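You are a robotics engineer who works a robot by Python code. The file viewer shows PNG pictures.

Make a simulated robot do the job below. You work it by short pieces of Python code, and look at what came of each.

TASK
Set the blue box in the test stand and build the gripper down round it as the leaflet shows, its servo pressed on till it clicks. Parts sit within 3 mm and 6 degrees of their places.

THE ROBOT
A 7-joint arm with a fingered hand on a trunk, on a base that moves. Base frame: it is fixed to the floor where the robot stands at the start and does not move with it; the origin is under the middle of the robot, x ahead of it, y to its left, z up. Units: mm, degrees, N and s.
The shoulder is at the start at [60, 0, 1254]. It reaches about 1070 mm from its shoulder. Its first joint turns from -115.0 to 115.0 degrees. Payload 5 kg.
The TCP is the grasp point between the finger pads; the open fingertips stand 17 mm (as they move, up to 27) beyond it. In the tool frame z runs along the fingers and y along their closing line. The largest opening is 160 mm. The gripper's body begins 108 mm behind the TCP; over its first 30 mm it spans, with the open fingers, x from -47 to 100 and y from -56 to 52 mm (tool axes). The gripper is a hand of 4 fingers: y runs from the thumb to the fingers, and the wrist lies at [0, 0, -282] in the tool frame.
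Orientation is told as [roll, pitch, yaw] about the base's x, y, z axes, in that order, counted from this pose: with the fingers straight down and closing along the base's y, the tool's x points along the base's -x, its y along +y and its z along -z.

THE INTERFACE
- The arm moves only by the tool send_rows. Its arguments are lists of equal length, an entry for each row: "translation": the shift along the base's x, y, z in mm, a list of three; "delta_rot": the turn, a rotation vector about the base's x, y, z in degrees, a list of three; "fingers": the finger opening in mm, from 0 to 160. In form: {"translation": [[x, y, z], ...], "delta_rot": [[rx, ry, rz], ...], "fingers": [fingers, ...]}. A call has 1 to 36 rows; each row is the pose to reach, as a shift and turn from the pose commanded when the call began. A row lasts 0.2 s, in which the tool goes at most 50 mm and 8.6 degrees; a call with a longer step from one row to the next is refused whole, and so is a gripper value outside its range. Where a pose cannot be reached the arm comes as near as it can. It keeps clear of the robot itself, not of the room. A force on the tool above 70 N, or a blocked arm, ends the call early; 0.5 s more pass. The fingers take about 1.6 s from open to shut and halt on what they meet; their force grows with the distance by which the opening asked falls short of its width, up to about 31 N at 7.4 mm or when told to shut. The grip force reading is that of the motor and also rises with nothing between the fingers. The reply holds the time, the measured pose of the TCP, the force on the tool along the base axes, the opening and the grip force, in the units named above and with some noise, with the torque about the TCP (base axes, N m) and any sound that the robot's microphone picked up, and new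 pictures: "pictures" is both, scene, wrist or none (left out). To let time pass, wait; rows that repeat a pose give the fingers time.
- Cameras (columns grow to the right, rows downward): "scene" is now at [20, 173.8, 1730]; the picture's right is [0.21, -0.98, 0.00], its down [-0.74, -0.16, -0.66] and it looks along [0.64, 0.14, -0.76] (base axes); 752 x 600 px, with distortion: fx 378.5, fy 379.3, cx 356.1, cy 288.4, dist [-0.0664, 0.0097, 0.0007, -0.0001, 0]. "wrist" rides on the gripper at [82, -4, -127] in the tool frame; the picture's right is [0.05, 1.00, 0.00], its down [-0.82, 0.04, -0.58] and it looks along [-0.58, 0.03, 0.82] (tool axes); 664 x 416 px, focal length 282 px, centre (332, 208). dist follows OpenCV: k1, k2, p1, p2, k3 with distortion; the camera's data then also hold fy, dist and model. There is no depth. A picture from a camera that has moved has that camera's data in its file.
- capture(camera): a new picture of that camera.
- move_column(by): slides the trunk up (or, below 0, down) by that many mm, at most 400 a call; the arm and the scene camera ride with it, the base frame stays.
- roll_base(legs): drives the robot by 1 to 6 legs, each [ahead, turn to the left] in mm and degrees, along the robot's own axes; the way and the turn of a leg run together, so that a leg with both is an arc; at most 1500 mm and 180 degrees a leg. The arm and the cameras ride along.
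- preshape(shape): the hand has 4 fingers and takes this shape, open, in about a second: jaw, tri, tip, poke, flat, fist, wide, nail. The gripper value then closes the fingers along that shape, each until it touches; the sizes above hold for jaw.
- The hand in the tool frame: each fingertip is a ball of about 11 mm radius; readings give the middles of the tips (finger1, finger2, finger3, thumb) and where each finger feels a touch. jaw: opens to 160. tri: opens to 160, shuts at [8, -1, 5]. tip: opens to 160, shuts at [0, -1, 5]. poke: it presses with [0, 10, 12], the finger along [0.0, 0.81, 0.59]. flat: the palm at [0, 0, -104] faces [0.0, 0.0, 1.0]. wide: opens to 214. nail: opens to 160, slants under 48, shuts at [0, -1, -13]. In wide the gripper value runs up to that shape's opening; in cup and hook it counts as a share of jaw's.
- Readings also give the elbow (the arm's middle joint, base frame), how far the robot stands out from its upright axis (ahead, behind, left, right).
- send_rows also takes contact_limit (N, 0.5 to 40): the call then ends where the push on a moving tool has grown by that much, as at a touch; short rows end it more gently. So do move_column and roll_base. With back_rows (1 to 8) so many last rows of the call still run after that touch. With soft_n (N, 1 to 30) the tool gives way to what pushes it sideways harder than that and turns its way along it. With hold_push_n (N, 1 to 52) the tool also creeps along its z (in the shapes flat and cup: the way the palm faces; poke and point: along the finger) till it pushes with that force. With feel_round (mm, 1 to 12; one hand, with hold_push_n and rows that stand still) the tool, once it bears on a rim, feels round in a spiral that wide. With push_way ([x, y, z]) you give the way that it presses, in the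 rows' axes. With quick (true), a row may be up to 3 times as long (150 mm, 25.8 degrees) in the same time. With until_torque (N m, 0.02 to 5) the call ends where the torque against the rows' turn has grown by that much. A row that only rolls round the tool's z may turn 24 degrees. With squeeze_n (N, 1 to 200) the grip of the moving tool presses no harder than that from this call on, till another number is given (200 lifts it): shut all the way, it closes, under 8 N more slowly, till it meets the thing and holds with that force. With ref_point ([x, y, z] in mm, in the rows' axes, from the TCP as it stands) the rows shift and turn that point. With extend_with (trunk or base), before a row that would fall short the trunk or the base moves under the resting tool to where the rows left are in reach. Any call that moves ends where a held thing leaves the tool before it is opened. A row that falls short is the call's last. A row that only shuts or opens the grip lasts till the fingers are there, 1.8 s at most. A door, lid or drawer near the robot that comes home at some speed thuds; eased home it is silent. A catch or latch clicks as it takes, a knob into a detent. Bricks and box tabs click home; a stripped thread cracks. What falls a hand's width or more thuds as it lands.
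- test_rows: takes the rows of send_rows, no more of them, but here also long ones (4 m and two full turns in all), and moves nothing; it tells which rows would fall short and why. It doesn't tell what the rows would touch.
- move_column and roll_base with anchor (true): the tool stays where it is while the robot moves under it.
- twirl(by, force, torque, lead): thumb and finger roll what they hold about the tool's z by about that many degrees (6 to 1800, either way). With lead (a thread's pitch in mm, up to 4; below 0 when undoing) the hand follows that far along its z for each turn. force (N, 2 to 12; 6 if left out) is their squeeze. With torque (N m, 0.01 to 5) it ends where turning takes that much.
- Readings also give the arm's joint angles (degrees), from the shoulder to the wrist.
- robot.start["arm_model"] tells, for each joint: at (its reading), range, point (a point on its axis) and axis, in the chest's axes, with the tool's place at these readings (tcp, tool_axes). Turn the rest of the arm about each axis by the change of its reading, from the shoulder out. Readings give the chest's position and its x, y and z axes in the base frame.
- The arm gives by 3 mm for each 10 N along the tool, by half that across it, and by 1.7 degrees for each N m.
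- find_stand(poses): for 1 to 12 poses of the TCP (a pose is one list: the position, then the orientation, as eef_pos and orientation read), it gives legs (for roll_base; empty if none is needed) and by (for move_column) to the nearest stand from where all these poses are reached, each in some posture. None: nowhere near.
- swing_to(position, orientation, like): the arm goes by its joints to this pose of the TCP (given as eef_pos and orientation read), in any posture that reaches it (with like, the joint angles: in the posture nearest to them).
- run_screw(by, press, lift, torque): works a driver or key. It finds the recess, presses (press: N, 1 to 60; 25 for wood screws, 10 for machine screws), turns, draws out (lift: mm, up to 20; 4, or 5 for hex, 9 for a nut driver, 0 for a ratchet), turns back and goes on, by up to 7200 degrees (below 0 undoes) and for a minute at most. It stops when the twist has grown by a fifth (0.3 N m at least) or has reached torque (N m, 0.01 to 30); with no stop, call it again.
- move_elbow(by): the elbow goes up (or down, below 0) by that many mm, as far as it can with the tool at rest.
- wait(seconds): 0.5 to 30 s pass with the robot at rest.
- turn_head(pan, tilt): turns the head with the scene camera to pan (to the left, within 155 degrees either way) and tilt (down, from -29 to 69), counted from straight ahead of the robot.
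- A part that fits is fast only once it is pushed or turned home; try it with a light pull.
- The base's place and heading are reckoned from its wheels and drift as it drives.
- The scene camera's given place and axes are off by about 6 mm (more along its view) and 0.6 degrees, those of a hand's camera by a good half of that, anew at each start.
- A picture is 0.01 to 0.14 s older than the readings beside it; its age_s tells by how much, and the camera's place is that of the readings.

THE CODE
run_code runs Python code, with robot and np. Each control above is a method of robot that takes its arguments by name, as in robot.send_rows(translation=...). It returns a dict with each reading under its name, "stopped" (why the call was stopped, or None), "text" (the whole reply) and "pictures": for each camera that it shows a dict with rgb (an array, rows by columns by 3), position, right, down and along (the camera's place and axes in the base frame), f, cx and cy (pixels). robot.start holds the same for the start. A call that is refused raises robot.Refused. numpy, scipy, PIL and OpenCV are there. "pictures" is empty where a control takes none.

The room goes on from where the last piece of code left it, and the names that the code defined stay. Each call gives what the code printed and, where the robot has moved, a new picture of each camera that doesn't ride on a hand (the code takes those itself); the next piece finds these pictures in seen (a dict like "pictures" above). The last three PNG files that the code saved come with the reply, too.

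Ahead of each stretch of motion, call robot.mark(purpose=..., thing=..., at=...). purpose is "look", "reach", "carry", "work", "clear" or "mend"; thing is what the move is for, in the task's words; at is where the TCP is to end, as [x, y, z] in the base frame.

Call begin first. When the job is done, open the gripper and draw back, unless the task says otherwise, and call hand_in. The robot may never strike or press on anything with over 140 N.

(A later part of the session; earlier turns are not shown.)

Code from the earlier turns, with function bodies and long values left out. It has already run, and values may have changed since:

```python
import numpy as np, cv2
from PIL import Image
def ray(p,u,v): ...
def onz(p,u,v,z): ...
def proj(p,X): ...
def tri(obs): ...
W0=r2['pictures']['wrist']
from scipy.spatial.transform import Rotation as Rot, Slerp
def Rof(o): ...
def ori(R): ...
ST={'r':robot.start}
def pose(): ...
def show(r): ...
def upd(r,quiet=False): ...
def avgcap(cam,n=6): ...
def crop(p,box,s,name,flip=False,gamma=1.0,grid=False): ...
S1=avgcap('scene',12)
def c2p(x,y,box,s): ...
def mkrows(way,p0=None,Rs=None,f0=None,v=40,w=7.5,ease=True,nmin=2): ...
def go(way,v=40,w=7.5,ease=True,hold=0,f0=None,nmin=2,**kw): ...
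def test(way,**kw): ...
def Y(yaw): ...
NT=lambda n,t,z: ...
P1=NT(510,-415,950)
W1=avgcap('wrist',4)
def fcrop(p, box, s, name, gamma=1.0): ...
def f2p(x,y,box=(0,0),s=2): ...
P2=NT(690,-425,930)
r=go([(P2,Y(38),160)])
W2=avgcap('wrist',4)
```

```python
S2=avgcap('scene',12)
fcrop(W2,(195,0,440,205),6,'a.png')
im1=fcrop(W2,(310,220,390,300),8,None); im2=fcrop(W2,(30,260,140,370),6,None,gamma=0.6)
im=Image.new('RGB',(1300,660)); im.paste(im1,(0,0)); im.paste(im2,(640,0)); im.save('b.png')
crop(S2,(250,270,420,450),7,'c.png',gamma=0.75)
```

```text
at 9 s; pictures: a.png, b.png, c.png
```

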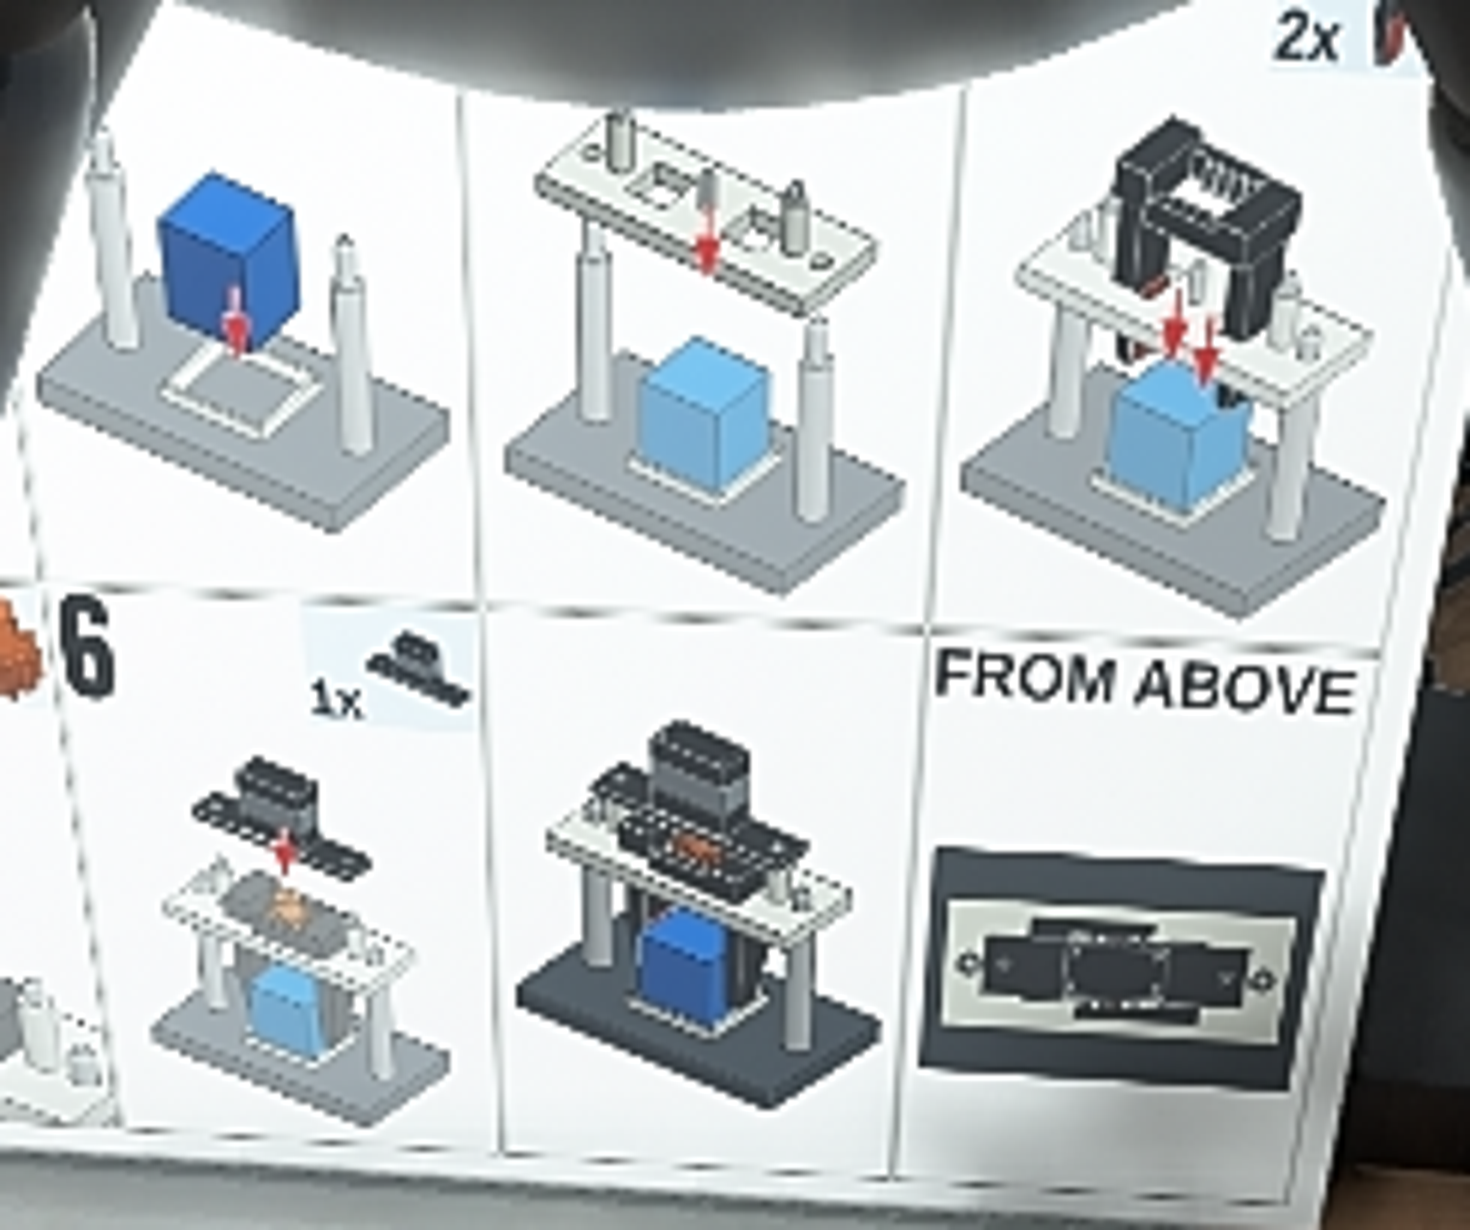

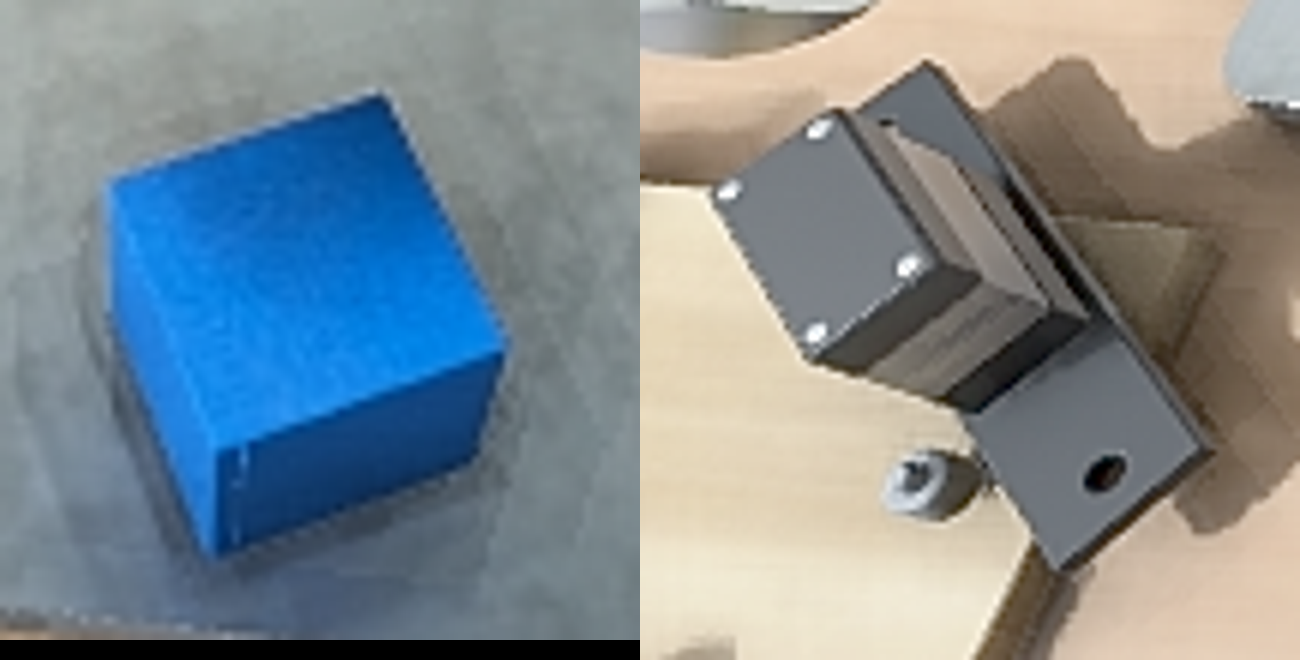

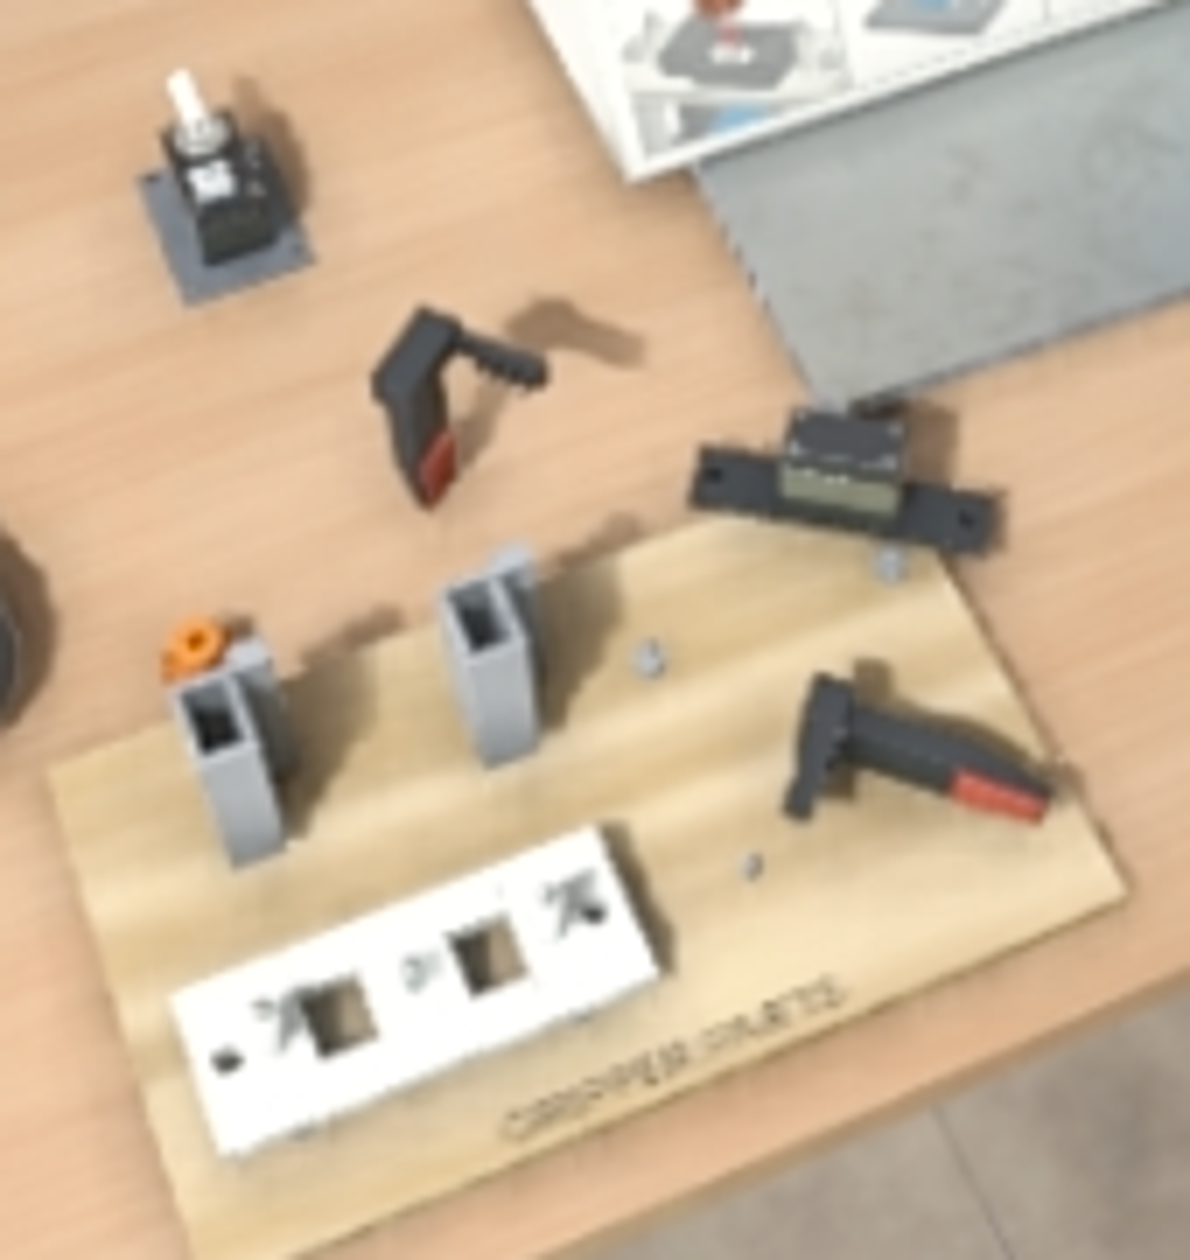

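```python
B1=(270,120);s1=5;B2=(310,220);s2=8
bx={'t1':((315,113),(107,185)),'t2':((436,78),(385,90)),'t3':((495,163),(509,343)),'t4':((371,201),(217,446)),'b4':((366,292),(215,560)),'b3':((481,256),(474,461))}
for k,(a,b) in bx.items():
    print(k,tri([(W1,*f2p(*a,B1,s1)),(W2,*f2p(*b,B2,s2))]))
print('post far top',tri([(W1,*f2p(295,320,B1,s1)),(W2,*f2p(607,738))]))
print('corner',tri([(W1,*f2p(136,477,B1,s1)),(W2,*f2p(535,713))]),tri([(W1,*f2p(462,485,B1,s1)),(W2,*f2p(721,727))]))
print('tablecorner',tri([(W1,*f2p(1168,716)),(W0,308,266)]))
im1=fcrop(W1,(295,235,365,325),12,None); im2=fcrop(W2,(255,345,370,416),7,None); im3=fcrop(W1,(310,178,348,235),9,None)
im=Image.new('RGB',(1650,1080)); im.paste(im1,(0,0)); im.paste(im2,(840,0)); im.paste(im3,(840,520)); im.save('b.png')
```

```text
t1 (array([848.5, 109.3, 789.6]), [0.2, 0.2])
t2 (array([884.7,  90.6, 788.7]), [0.4, 0.4])
t3 (array([865.4,  55.7, 788.9]), [0.5, 0.5])
t4 (array([830.6,  74.8, 788.7]), [0.2, 0.2])
b4 (array([829.5,  73.7, 751.3]), [0.5, 0.5])
b3 (array([864.8,  55.5, 749.9]), [0.5, 0.5])
post far top (array([749.9,  36.8, 839.7]), [0.1, 0.1])
corner (array([735.7,  82.2, 751.4]), [0.5, 0.5]) (array([790. ,  10.4, 751.4]), [0.3, 0.3])
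tablecorner (array([ 802.2, -276.7,  718.9]), [8.2, 8.2])
at 9 s; pictures: b.png
```

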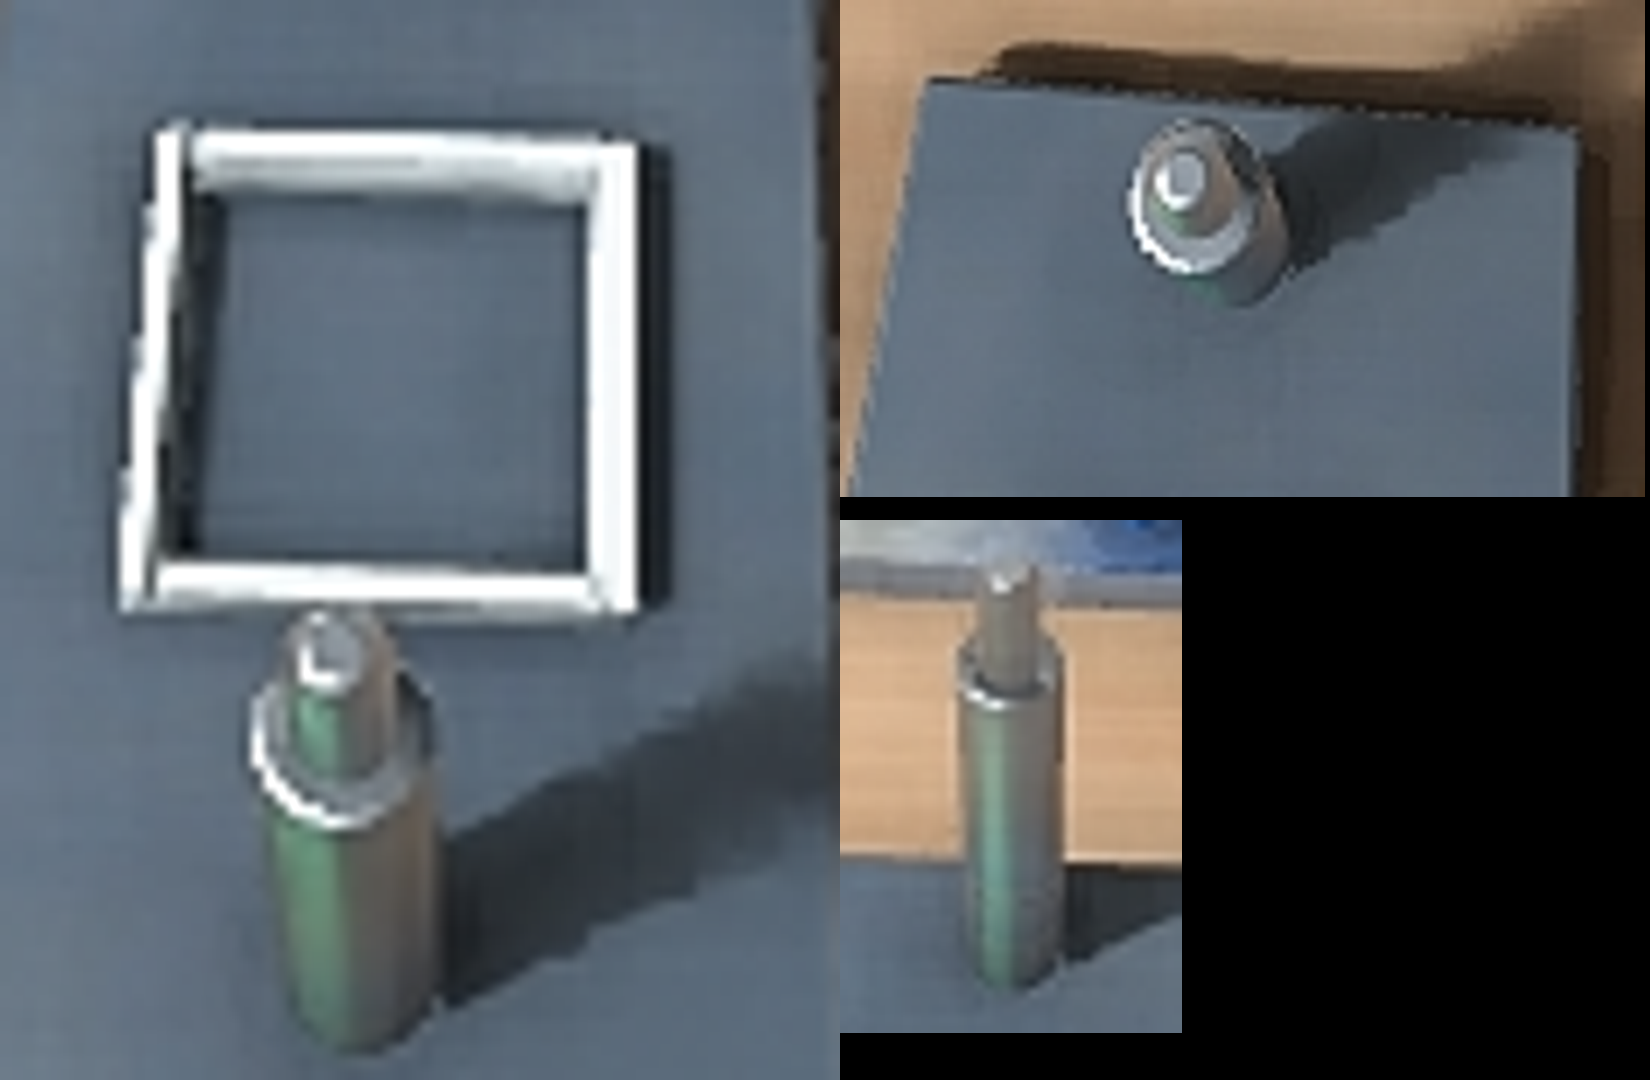

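```python
r=go([([857.3,82.6,830],Y(62),75)])
print(r['fingertips'])
W3=avgcap('wrist',4)
im=fcrop(W3,(0,0,664,416),2,None)
from PIL import ImageDraw
def mark(im,p,pts,box=(0,0),s=2,flip=True,col=(255,0,0),rad=3):
    d=ImageDraw.Draw(im)
    for u,v in proj(p,pts):
        if flip: u,v=663-u,415-v
        x,y=(u+0.5-box[0])*s,(v+0.5-box[1])*s
        d.ellipse((x-rad,y-rad,x+rad,y+rad),outline=col)
    return im
mark(im,W3,[[848.5,109.3,789.6],[884.7,90.6,788.7],[865.4,55.7,788.9],[830.6,74.8,788.7]])
P,R=pose(); mark(im,W3,[P+R@np.array(t) for t in r['fingertips']],col=(0,255,0))
im.save('a.png')
```

```text
t 10.8 pos [859.4, 81.8, 830.7] ori [0.2, 0.1, 61.9] F [-0.1, 0.3, 0.8] M [0.01, 0.0, 0.01] w 91.6 gf 0.1 stop None
[[30.1, 123.0, -13.2], [0.7, 50.6, 6.2], [-29.9, 123.4, -14.2], [-0.5, -62.9, 3.6]]
at 11 s; pictures: scene, a.png
```

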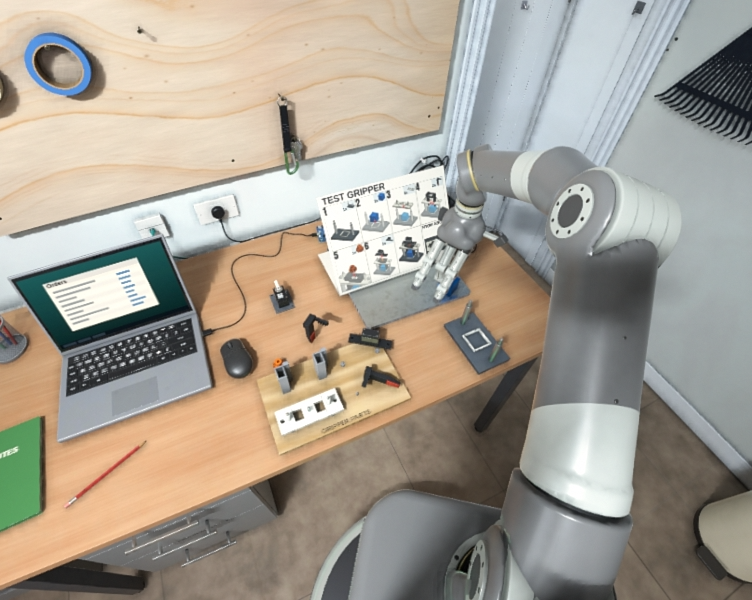

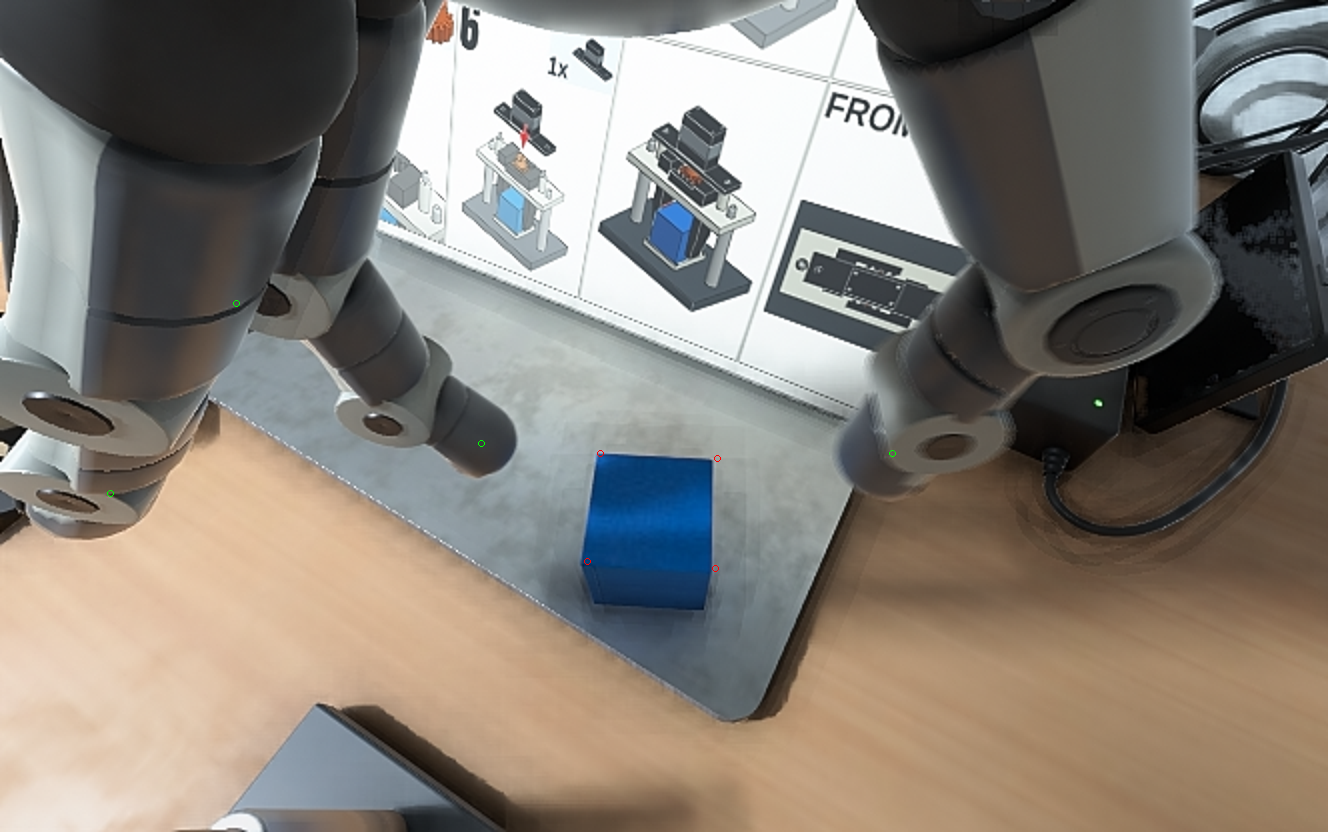

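```python
def avgcap(cam,n=5):
    rs=[robot.capture(camera=cam) for i in range(n+1)][1:]
    ps=[x['pictures'][cam] for x in rs]
    q=dict(ps[-1]); q['rgb']=np.clip(np.mean([x['rgb'].astype(float) for x in ps],0)+.5,0,255).astype(np.uint8)
    for k in('position','right','down','along'): q[k]=np.mean([x[k] for x in ps],0)
    q['r']={k:v for k,v in rs[-1].items() if k!='pictures'}
    if 'eef_pos' in rs[-1]: ST['r']=rs[-1]
    return q
W3=avgcap('wrist',4)
print(W3['r'])
fcrop(W3,(190,0,490,190),5,'a.png',gamma=0.8)
fcrop(W3,(200,170,470,320),5,'b.png',gamma=0.8)
```

```text
{'stopped': None, 'text': 'taken', 'taken': ''}
at 11 s; pictures: a.png, b.png
```

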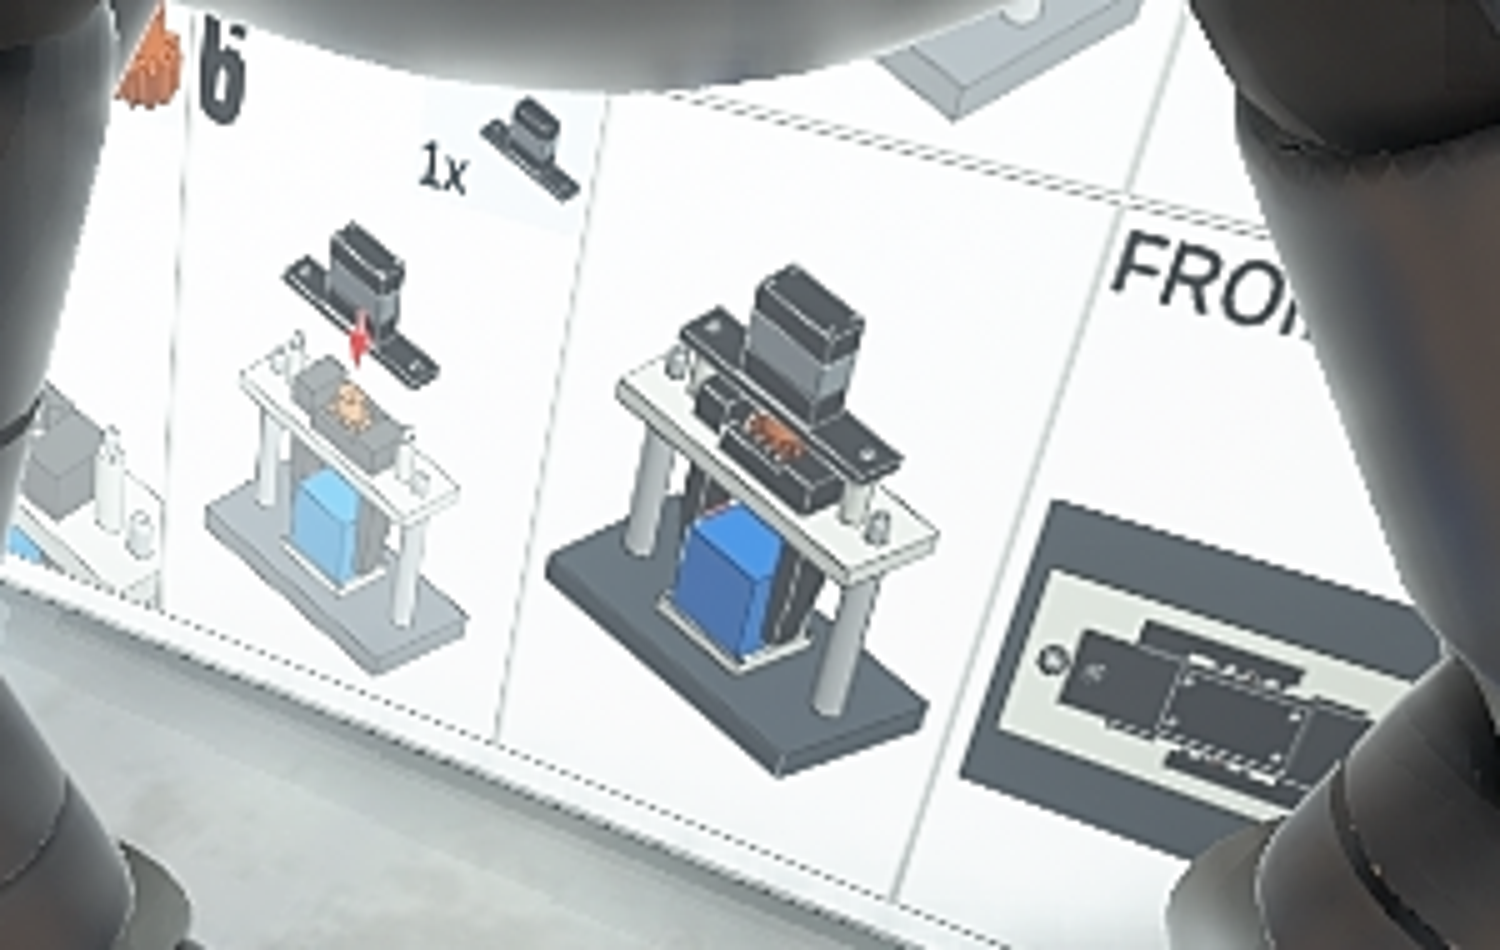

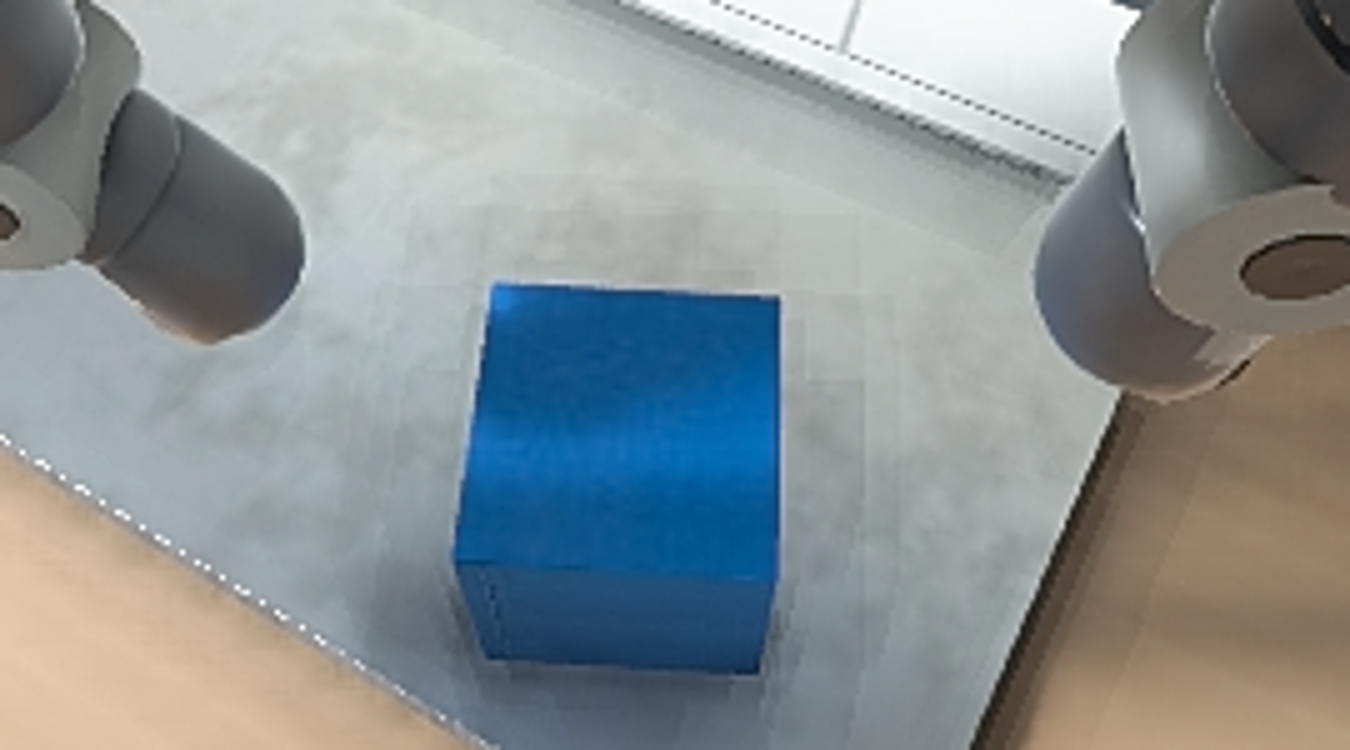

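```python
B3=(200,170);s3=5
b3={'t1':(493,284),'t2':(780,297),'t3':(778,579),'t4':(455,562),'b4':(486,659),'b3':(759,674)}
OBS=[]  # (name, picture, u, v)
T=[]
for k,(a,b) in bx.items():
    X,e=tri([(W2,*f2p(*b,B2,s2)),(W3,*f2p(*b3[k],B3,s3))]); print(k,X,e, onz(W3,*f2p(*b3[k],B3,s3),789))
    OBS+=[('box'+k,W1,*f2p(*a,B1,s1)),('box'+k,W2,*f2p(*b,B2,s2)),('box'+k,W3,*f2p(*b3[k],B3,s3))]
def camR(p): return np.array([p['right'],p['down'],p['along']]).T
np.set_printoptions(precision=3)
for p_,(P,o) in [(W0,([465.9,-241.6,974.3],[0,0,0])),(W1,([658.6,-38,949.8],[0,.2,35.8])),(W2,([807.3,63.4,929.4],[.1,0,38.1])),(W3,([859.4,81.8,830.7],[.2,.1,61.9]))]:
    R=Rof(o); print(R.T@(p_['position']-np.array(P)), (R.T@camR(p_)).T.ravel())
np.set_printoptions(precision=1)
```

```text
t1 [847.  107.5 793.1] [0.3, 0.3] [847.4 109.7 789. ]
t2 [880.9  87.9 795.5] [0.5, 0.5] [882.7  90.7 789. ]
t3 [862.3  53.7 795.8] [0.5, 0.5] [863.6  55.3 789. ]
t4 [828.6  72.7 794.1] [0.6, 0.6] [828.5  74.2 789. ]
b4 [828.2  72.1 756.5] [0.1, 0.1] [827.6  61.4 789. ]
b3 [862.3  53.8 756.8] [0.2, 0.2] [856.2  46.1 789. ]
[  83.1   -4.6 -126.7] [ 0.052  0.999  0.001 -0.816  0.043 -0.577 -0.576  0.029  0.817]
[  81.287   -5.931 -126.817] [ 0.052  0.999 -0.    -0.814  0.042 -0.58  -0.579  0.03   0.815]
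[  81.289   -4.913 -127.909] [ 0.05   0.999  0.002 -0.816  0.042 -0.577 -0.576  0.027  0.817]
[  83.167   -4.507 -127.272] [ 0.051  0.999  0.001 -0.814  0.043 -0.579 -0.579  0.029  0.815]
at 11 s; pictures: none, as the robot has not moved
```

```python
r=go([([855.8,81.8,779],Y(62),56)],v=25)
r=robot.send_rows(translation=[[0,0,0]]*2,delta_rot=[[0,0,0]]*2,fingers=[0,0],squeeze_n=15); upd(r); ST['f']=0
print(r['text'])
W4=avgcap('wrist',3)
fcrop(W4,(0,0,664,416),2,'a.png')
```

```text
t 12.4 pos [855.5, 79.3, 777.8] ori [-0.1, -0.3, 61.9] F [1.1, 0.7, -0.7] M [0.0, -0.02, 0.02] w 54.7 gf 0.1 stop None
t 15.1 pos [855.6, 79.3, 778.1] ori [-0.1, -0.3, 61.9] F [0.8, 0.4, -0.4] M [-0.01, -0.02, -0.05] w 0.0 gf 15.0 stop None
time_s: 15.1
eef_pos: [855.6, 79.3, 778.1]
orientation: [-0.1, -0.3, 61.9]
contact_force: [0.8, 0.4, -0.4]
mean force: [-0.04, -0.07, -0.03]
moment: [-0.01, -0.02, -0.05]
gripper_width: 0.0
grip_force: 15.0
shape: tip
fingertips: [[29.6, 110.6, -2.5], [-0.3, 9.1, 5.5], [-29.5, 113.3, -4.8], [0.4, -7.8, 4.9]]
joint angles: [6.6, 54.0, 22.3, 74.7, -39.5, 64.7, -149.6]
elbow: [524.8, -25.7, 1252.7]
joints allow a turn about the tool's z of: [360.0, -30.0]
trunk travel left (down, up): [-664.0, 326.0]
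robot x, y, heading: [133.8, -0.3, 0.1]
stands out: [791.0, 302.0, 345.0, 345.0]
chest position: [130.7, 0.5, 1054.2]
chest axes: [[1.0, 0.0007, -0.0001], [-0.0007, 1.0, -0.0001], [0.0001, 0.0001, 1.0]]
head pan, tilt: [12.3, 49.0]
at 15 s; pictures: scene, a.png
```

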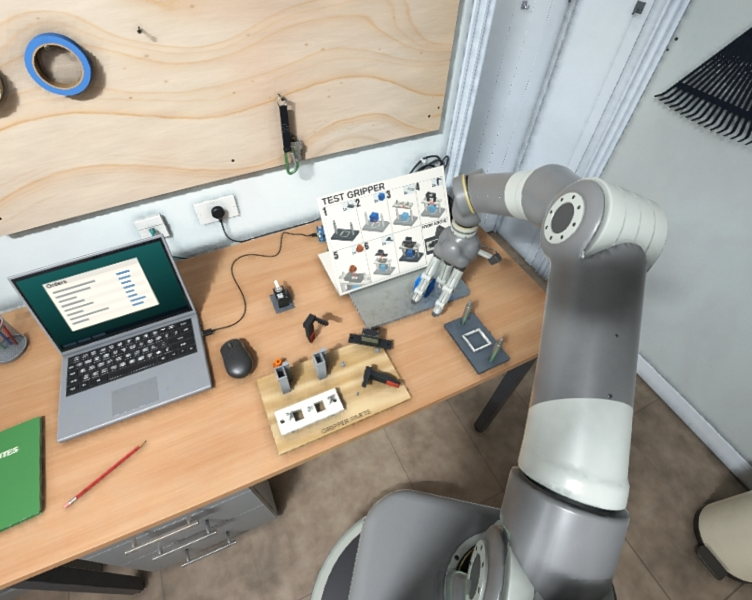

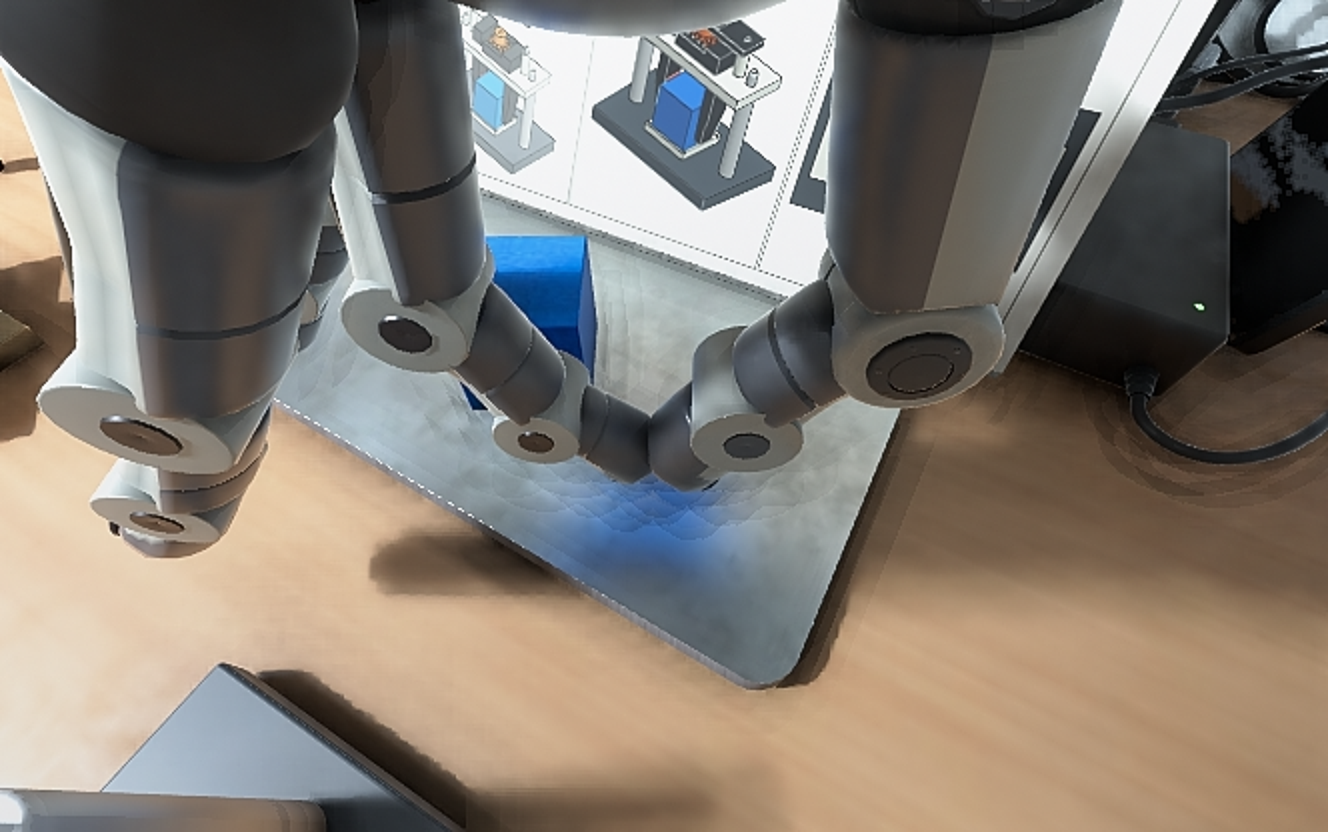

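```python
W4=avgcap('wrist',4)
B4=(210,90);fcrop(W4,(210,90,380,260),7,'a.png',gamma=0.7)
S3=avgcap('scene',8); crop(S3,(385,240,485,340),10,'b.png')
P,R=pose()
for n,(x,y) in dict(tfar=(584,236),tnear=(578,325)).items():
    X=onz(W4,*f2p(x,y),789); print(n,X,R.T@(X-P))
X=onz(W4,*f2p(473,408),750); print(X,R.T@(X-P))
# fixed points for a height check
print(tri([(W3,*f2p(320,704)),(W4,*f2p(222,663))]),tri([(W2,*f2p(721,727)),(W4,*f2p(222,663))]),tri([(W2,*f2p(535,713)),(W4,*f2p(222,663))]))
```

```text
tfar [863.4 157.2 789. ] [-72.4  29.8 -10.6]
tnear [847.5 119.9 789. ] [-32.   26.2 -10.8]
[810.5 136.2 750. ] [-28.8  66.6  28.1]
(array([738.8,  77.5, 762. ]), [0.4, 0.4]) (array([783.3,  20.6, 853. ]), [13.2, 13.2]) (array([736. ,  80. , 757.2]), [0.4, 0.4])
at 15 s; pictures: a.png, b.png
```

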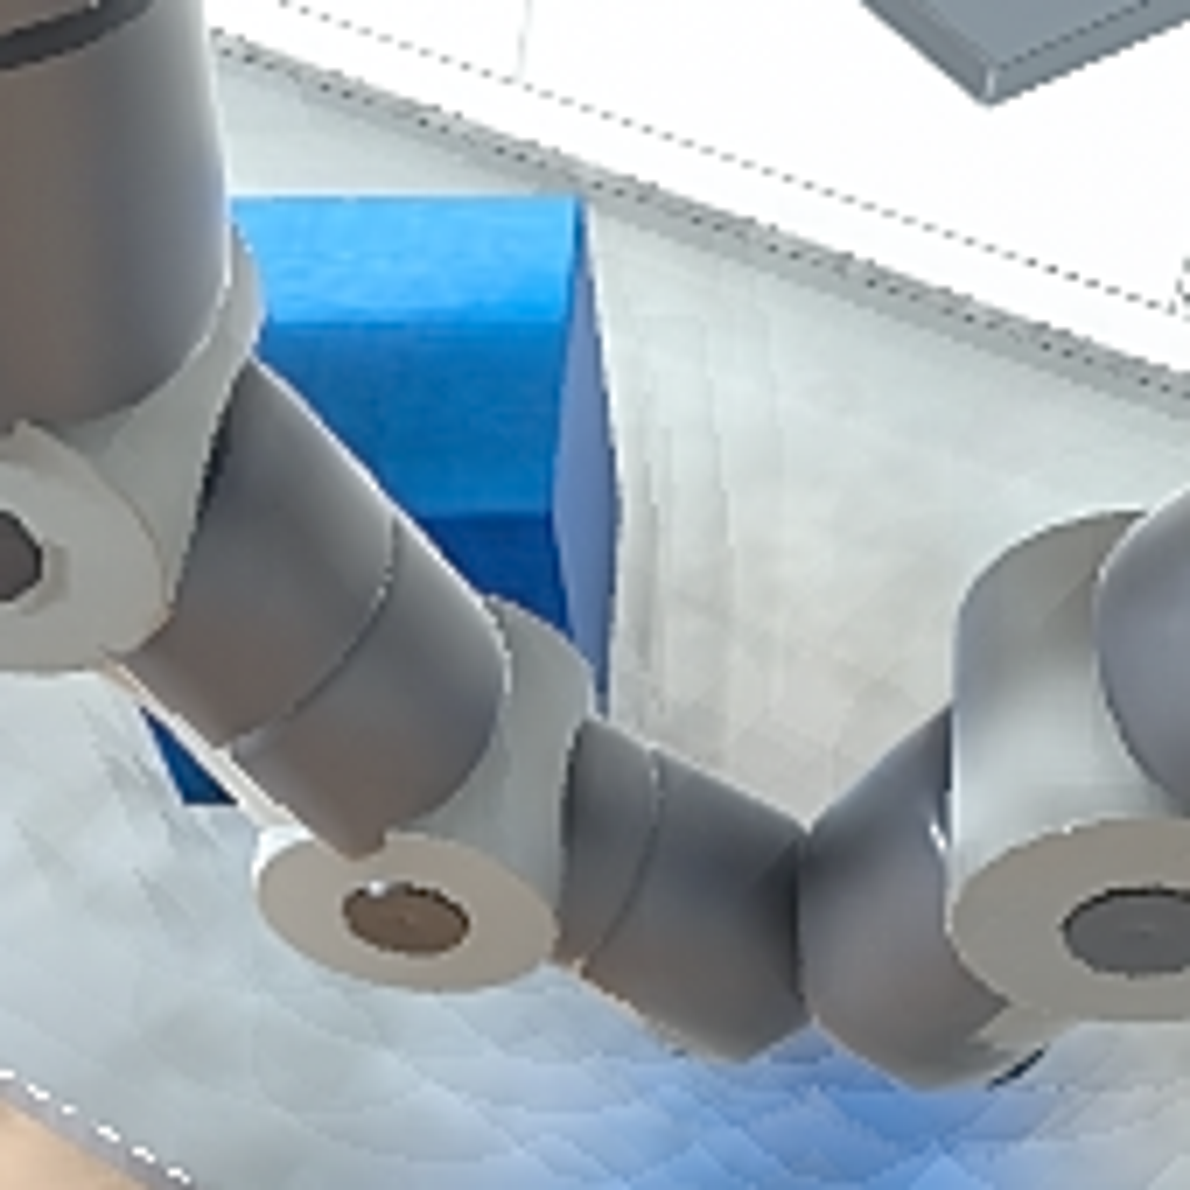

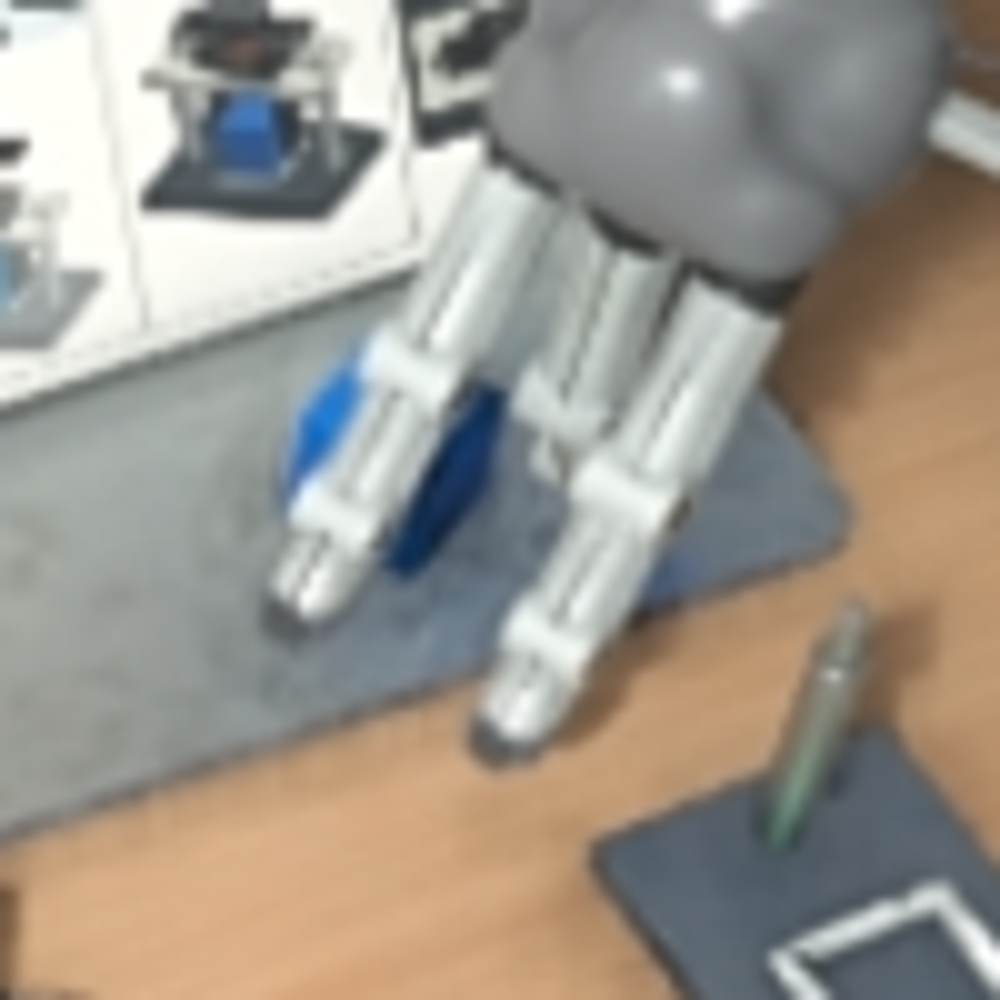

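```python
robot.mark(purpose='mend',thing='blue box',at=[836,145,780])
r=go([([855.6,79.3,815],Y(62),10),([832,136,850],Y(66),60)])
r=upd(robot.preshape(shape='tri')); ST['f']=160
print(r['fingertips'])
W5=avgcap('wrist',4)
fcrop(W5,(0,0,664,416),2,'a.png')
rr=robot.test_rows(translation=[[0,0,0]],delta_rot=[[0,0,0]],fingers=[40]); print(rr['text'])
```

```text
t 16.6 pos [830.7, 138.3, 846.7] ori [0.1, 0.2, 65.9] F [0.2, 0.0, 0.4] M [0.03, 0.0, 0.0] w 56.9 gf 0.1 stop None
t 17.5 pos [830.7, 138.6, 846.5] ori [0.1, 0.2, 65.9] F [-1.0, -0.8, 0.2] M [-0.01, -0.01, -0.02] w 160.0 gf 0.0 stop None
[[30.4, 91.2, 5.8], [0.2, 89.3, 7.2], [-29.1, 125.0, -15.0], [0.1, -90.3, 6.8]]
every row is in reach
fingertips at the last pose, as now bent (base frame): [[735.0, 146.0, 844.0], [750.0, 173.0, 843.0], [729.0, 215.0, 865.0], [913.0, 100.0, 844.0]]
at 18 s; pictures: scene, a.png
```

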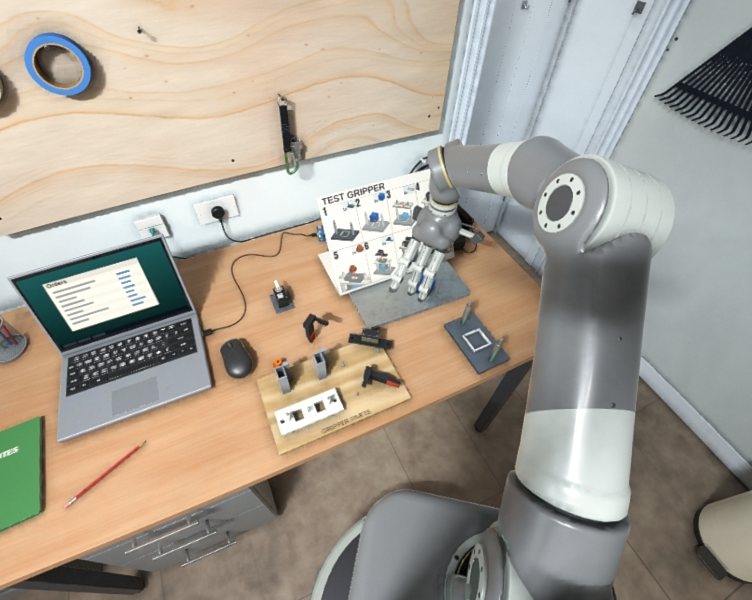

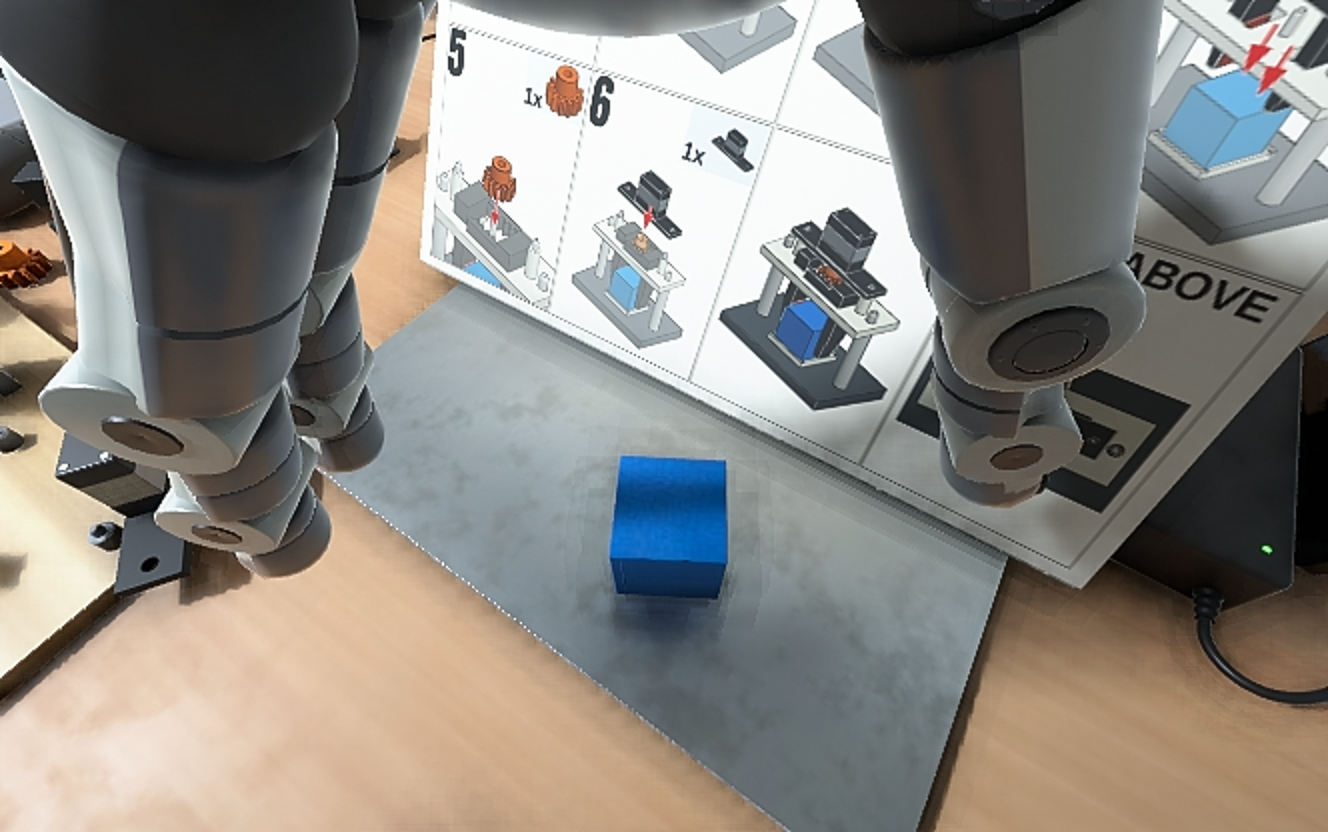

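```python
for z in (789,795):
    C=np.array([onz(W5,*f2p(x,y),z) for x,y in [(620,456),(726,461),(727,563),(610,557)]])
    print(C.mean(0),[round(float(np.linalg.norm(C[i]-C[i-1])),1) for i in range(4)],np.degrees(np.arctan2(*(C[0]+C[1]-C[2]-C[3])[[1,0]])))
print(tri([(W4,*f2p(584,236)),(W5,*f2p(726,461))]))
r=upd(robot.preshape(shape='tip')); ST['f']=160
cb=C.mean(0)
r=go([([cb[0],cb[1],825],Y(66),80),([cb[0],cb[1],781],Y(66),58)],v=15,hold=1)
print(r['fingertips'])
W6=avgcap('wrist',4)
fcrop(W6,(0,0,664,416),2,'a.png')
```

```text
[837.6 143.3 789. ] [40.0, 40.3, 39.9, 39.8] 66.07003005168545
[836.4 140.6 795. ] [38.7, 39.0, 38.6, 38.5] 66.07003005168544
(array([861.9, 150.6, 794.2]), [0.4, 0.4])
t 18.4 pos [830.7, 138.5, 846.5] ori [0.1, 0.2, 65.9] F [0.0, -0.2, -0.3] M [-0.02, 0.01, 0.0] w 160.0 gf 0.0 stop None
t 20.3 pos [835.8, 139.8, 783.9] ori [-0.3, 0.1, 66.4] F [-0.3, 0.8, 0.4] M [-0.01, 0.01, 0.01] w 68.6 gf 2.0 stop None
[[30.4, 122.0, -13.5], [0.2, 39.8, 6.6], [-29.1, 125.0, -15.0], [-0.3, -50.3, 3.7]]
at 20 s; pictures: scene, a.png
```

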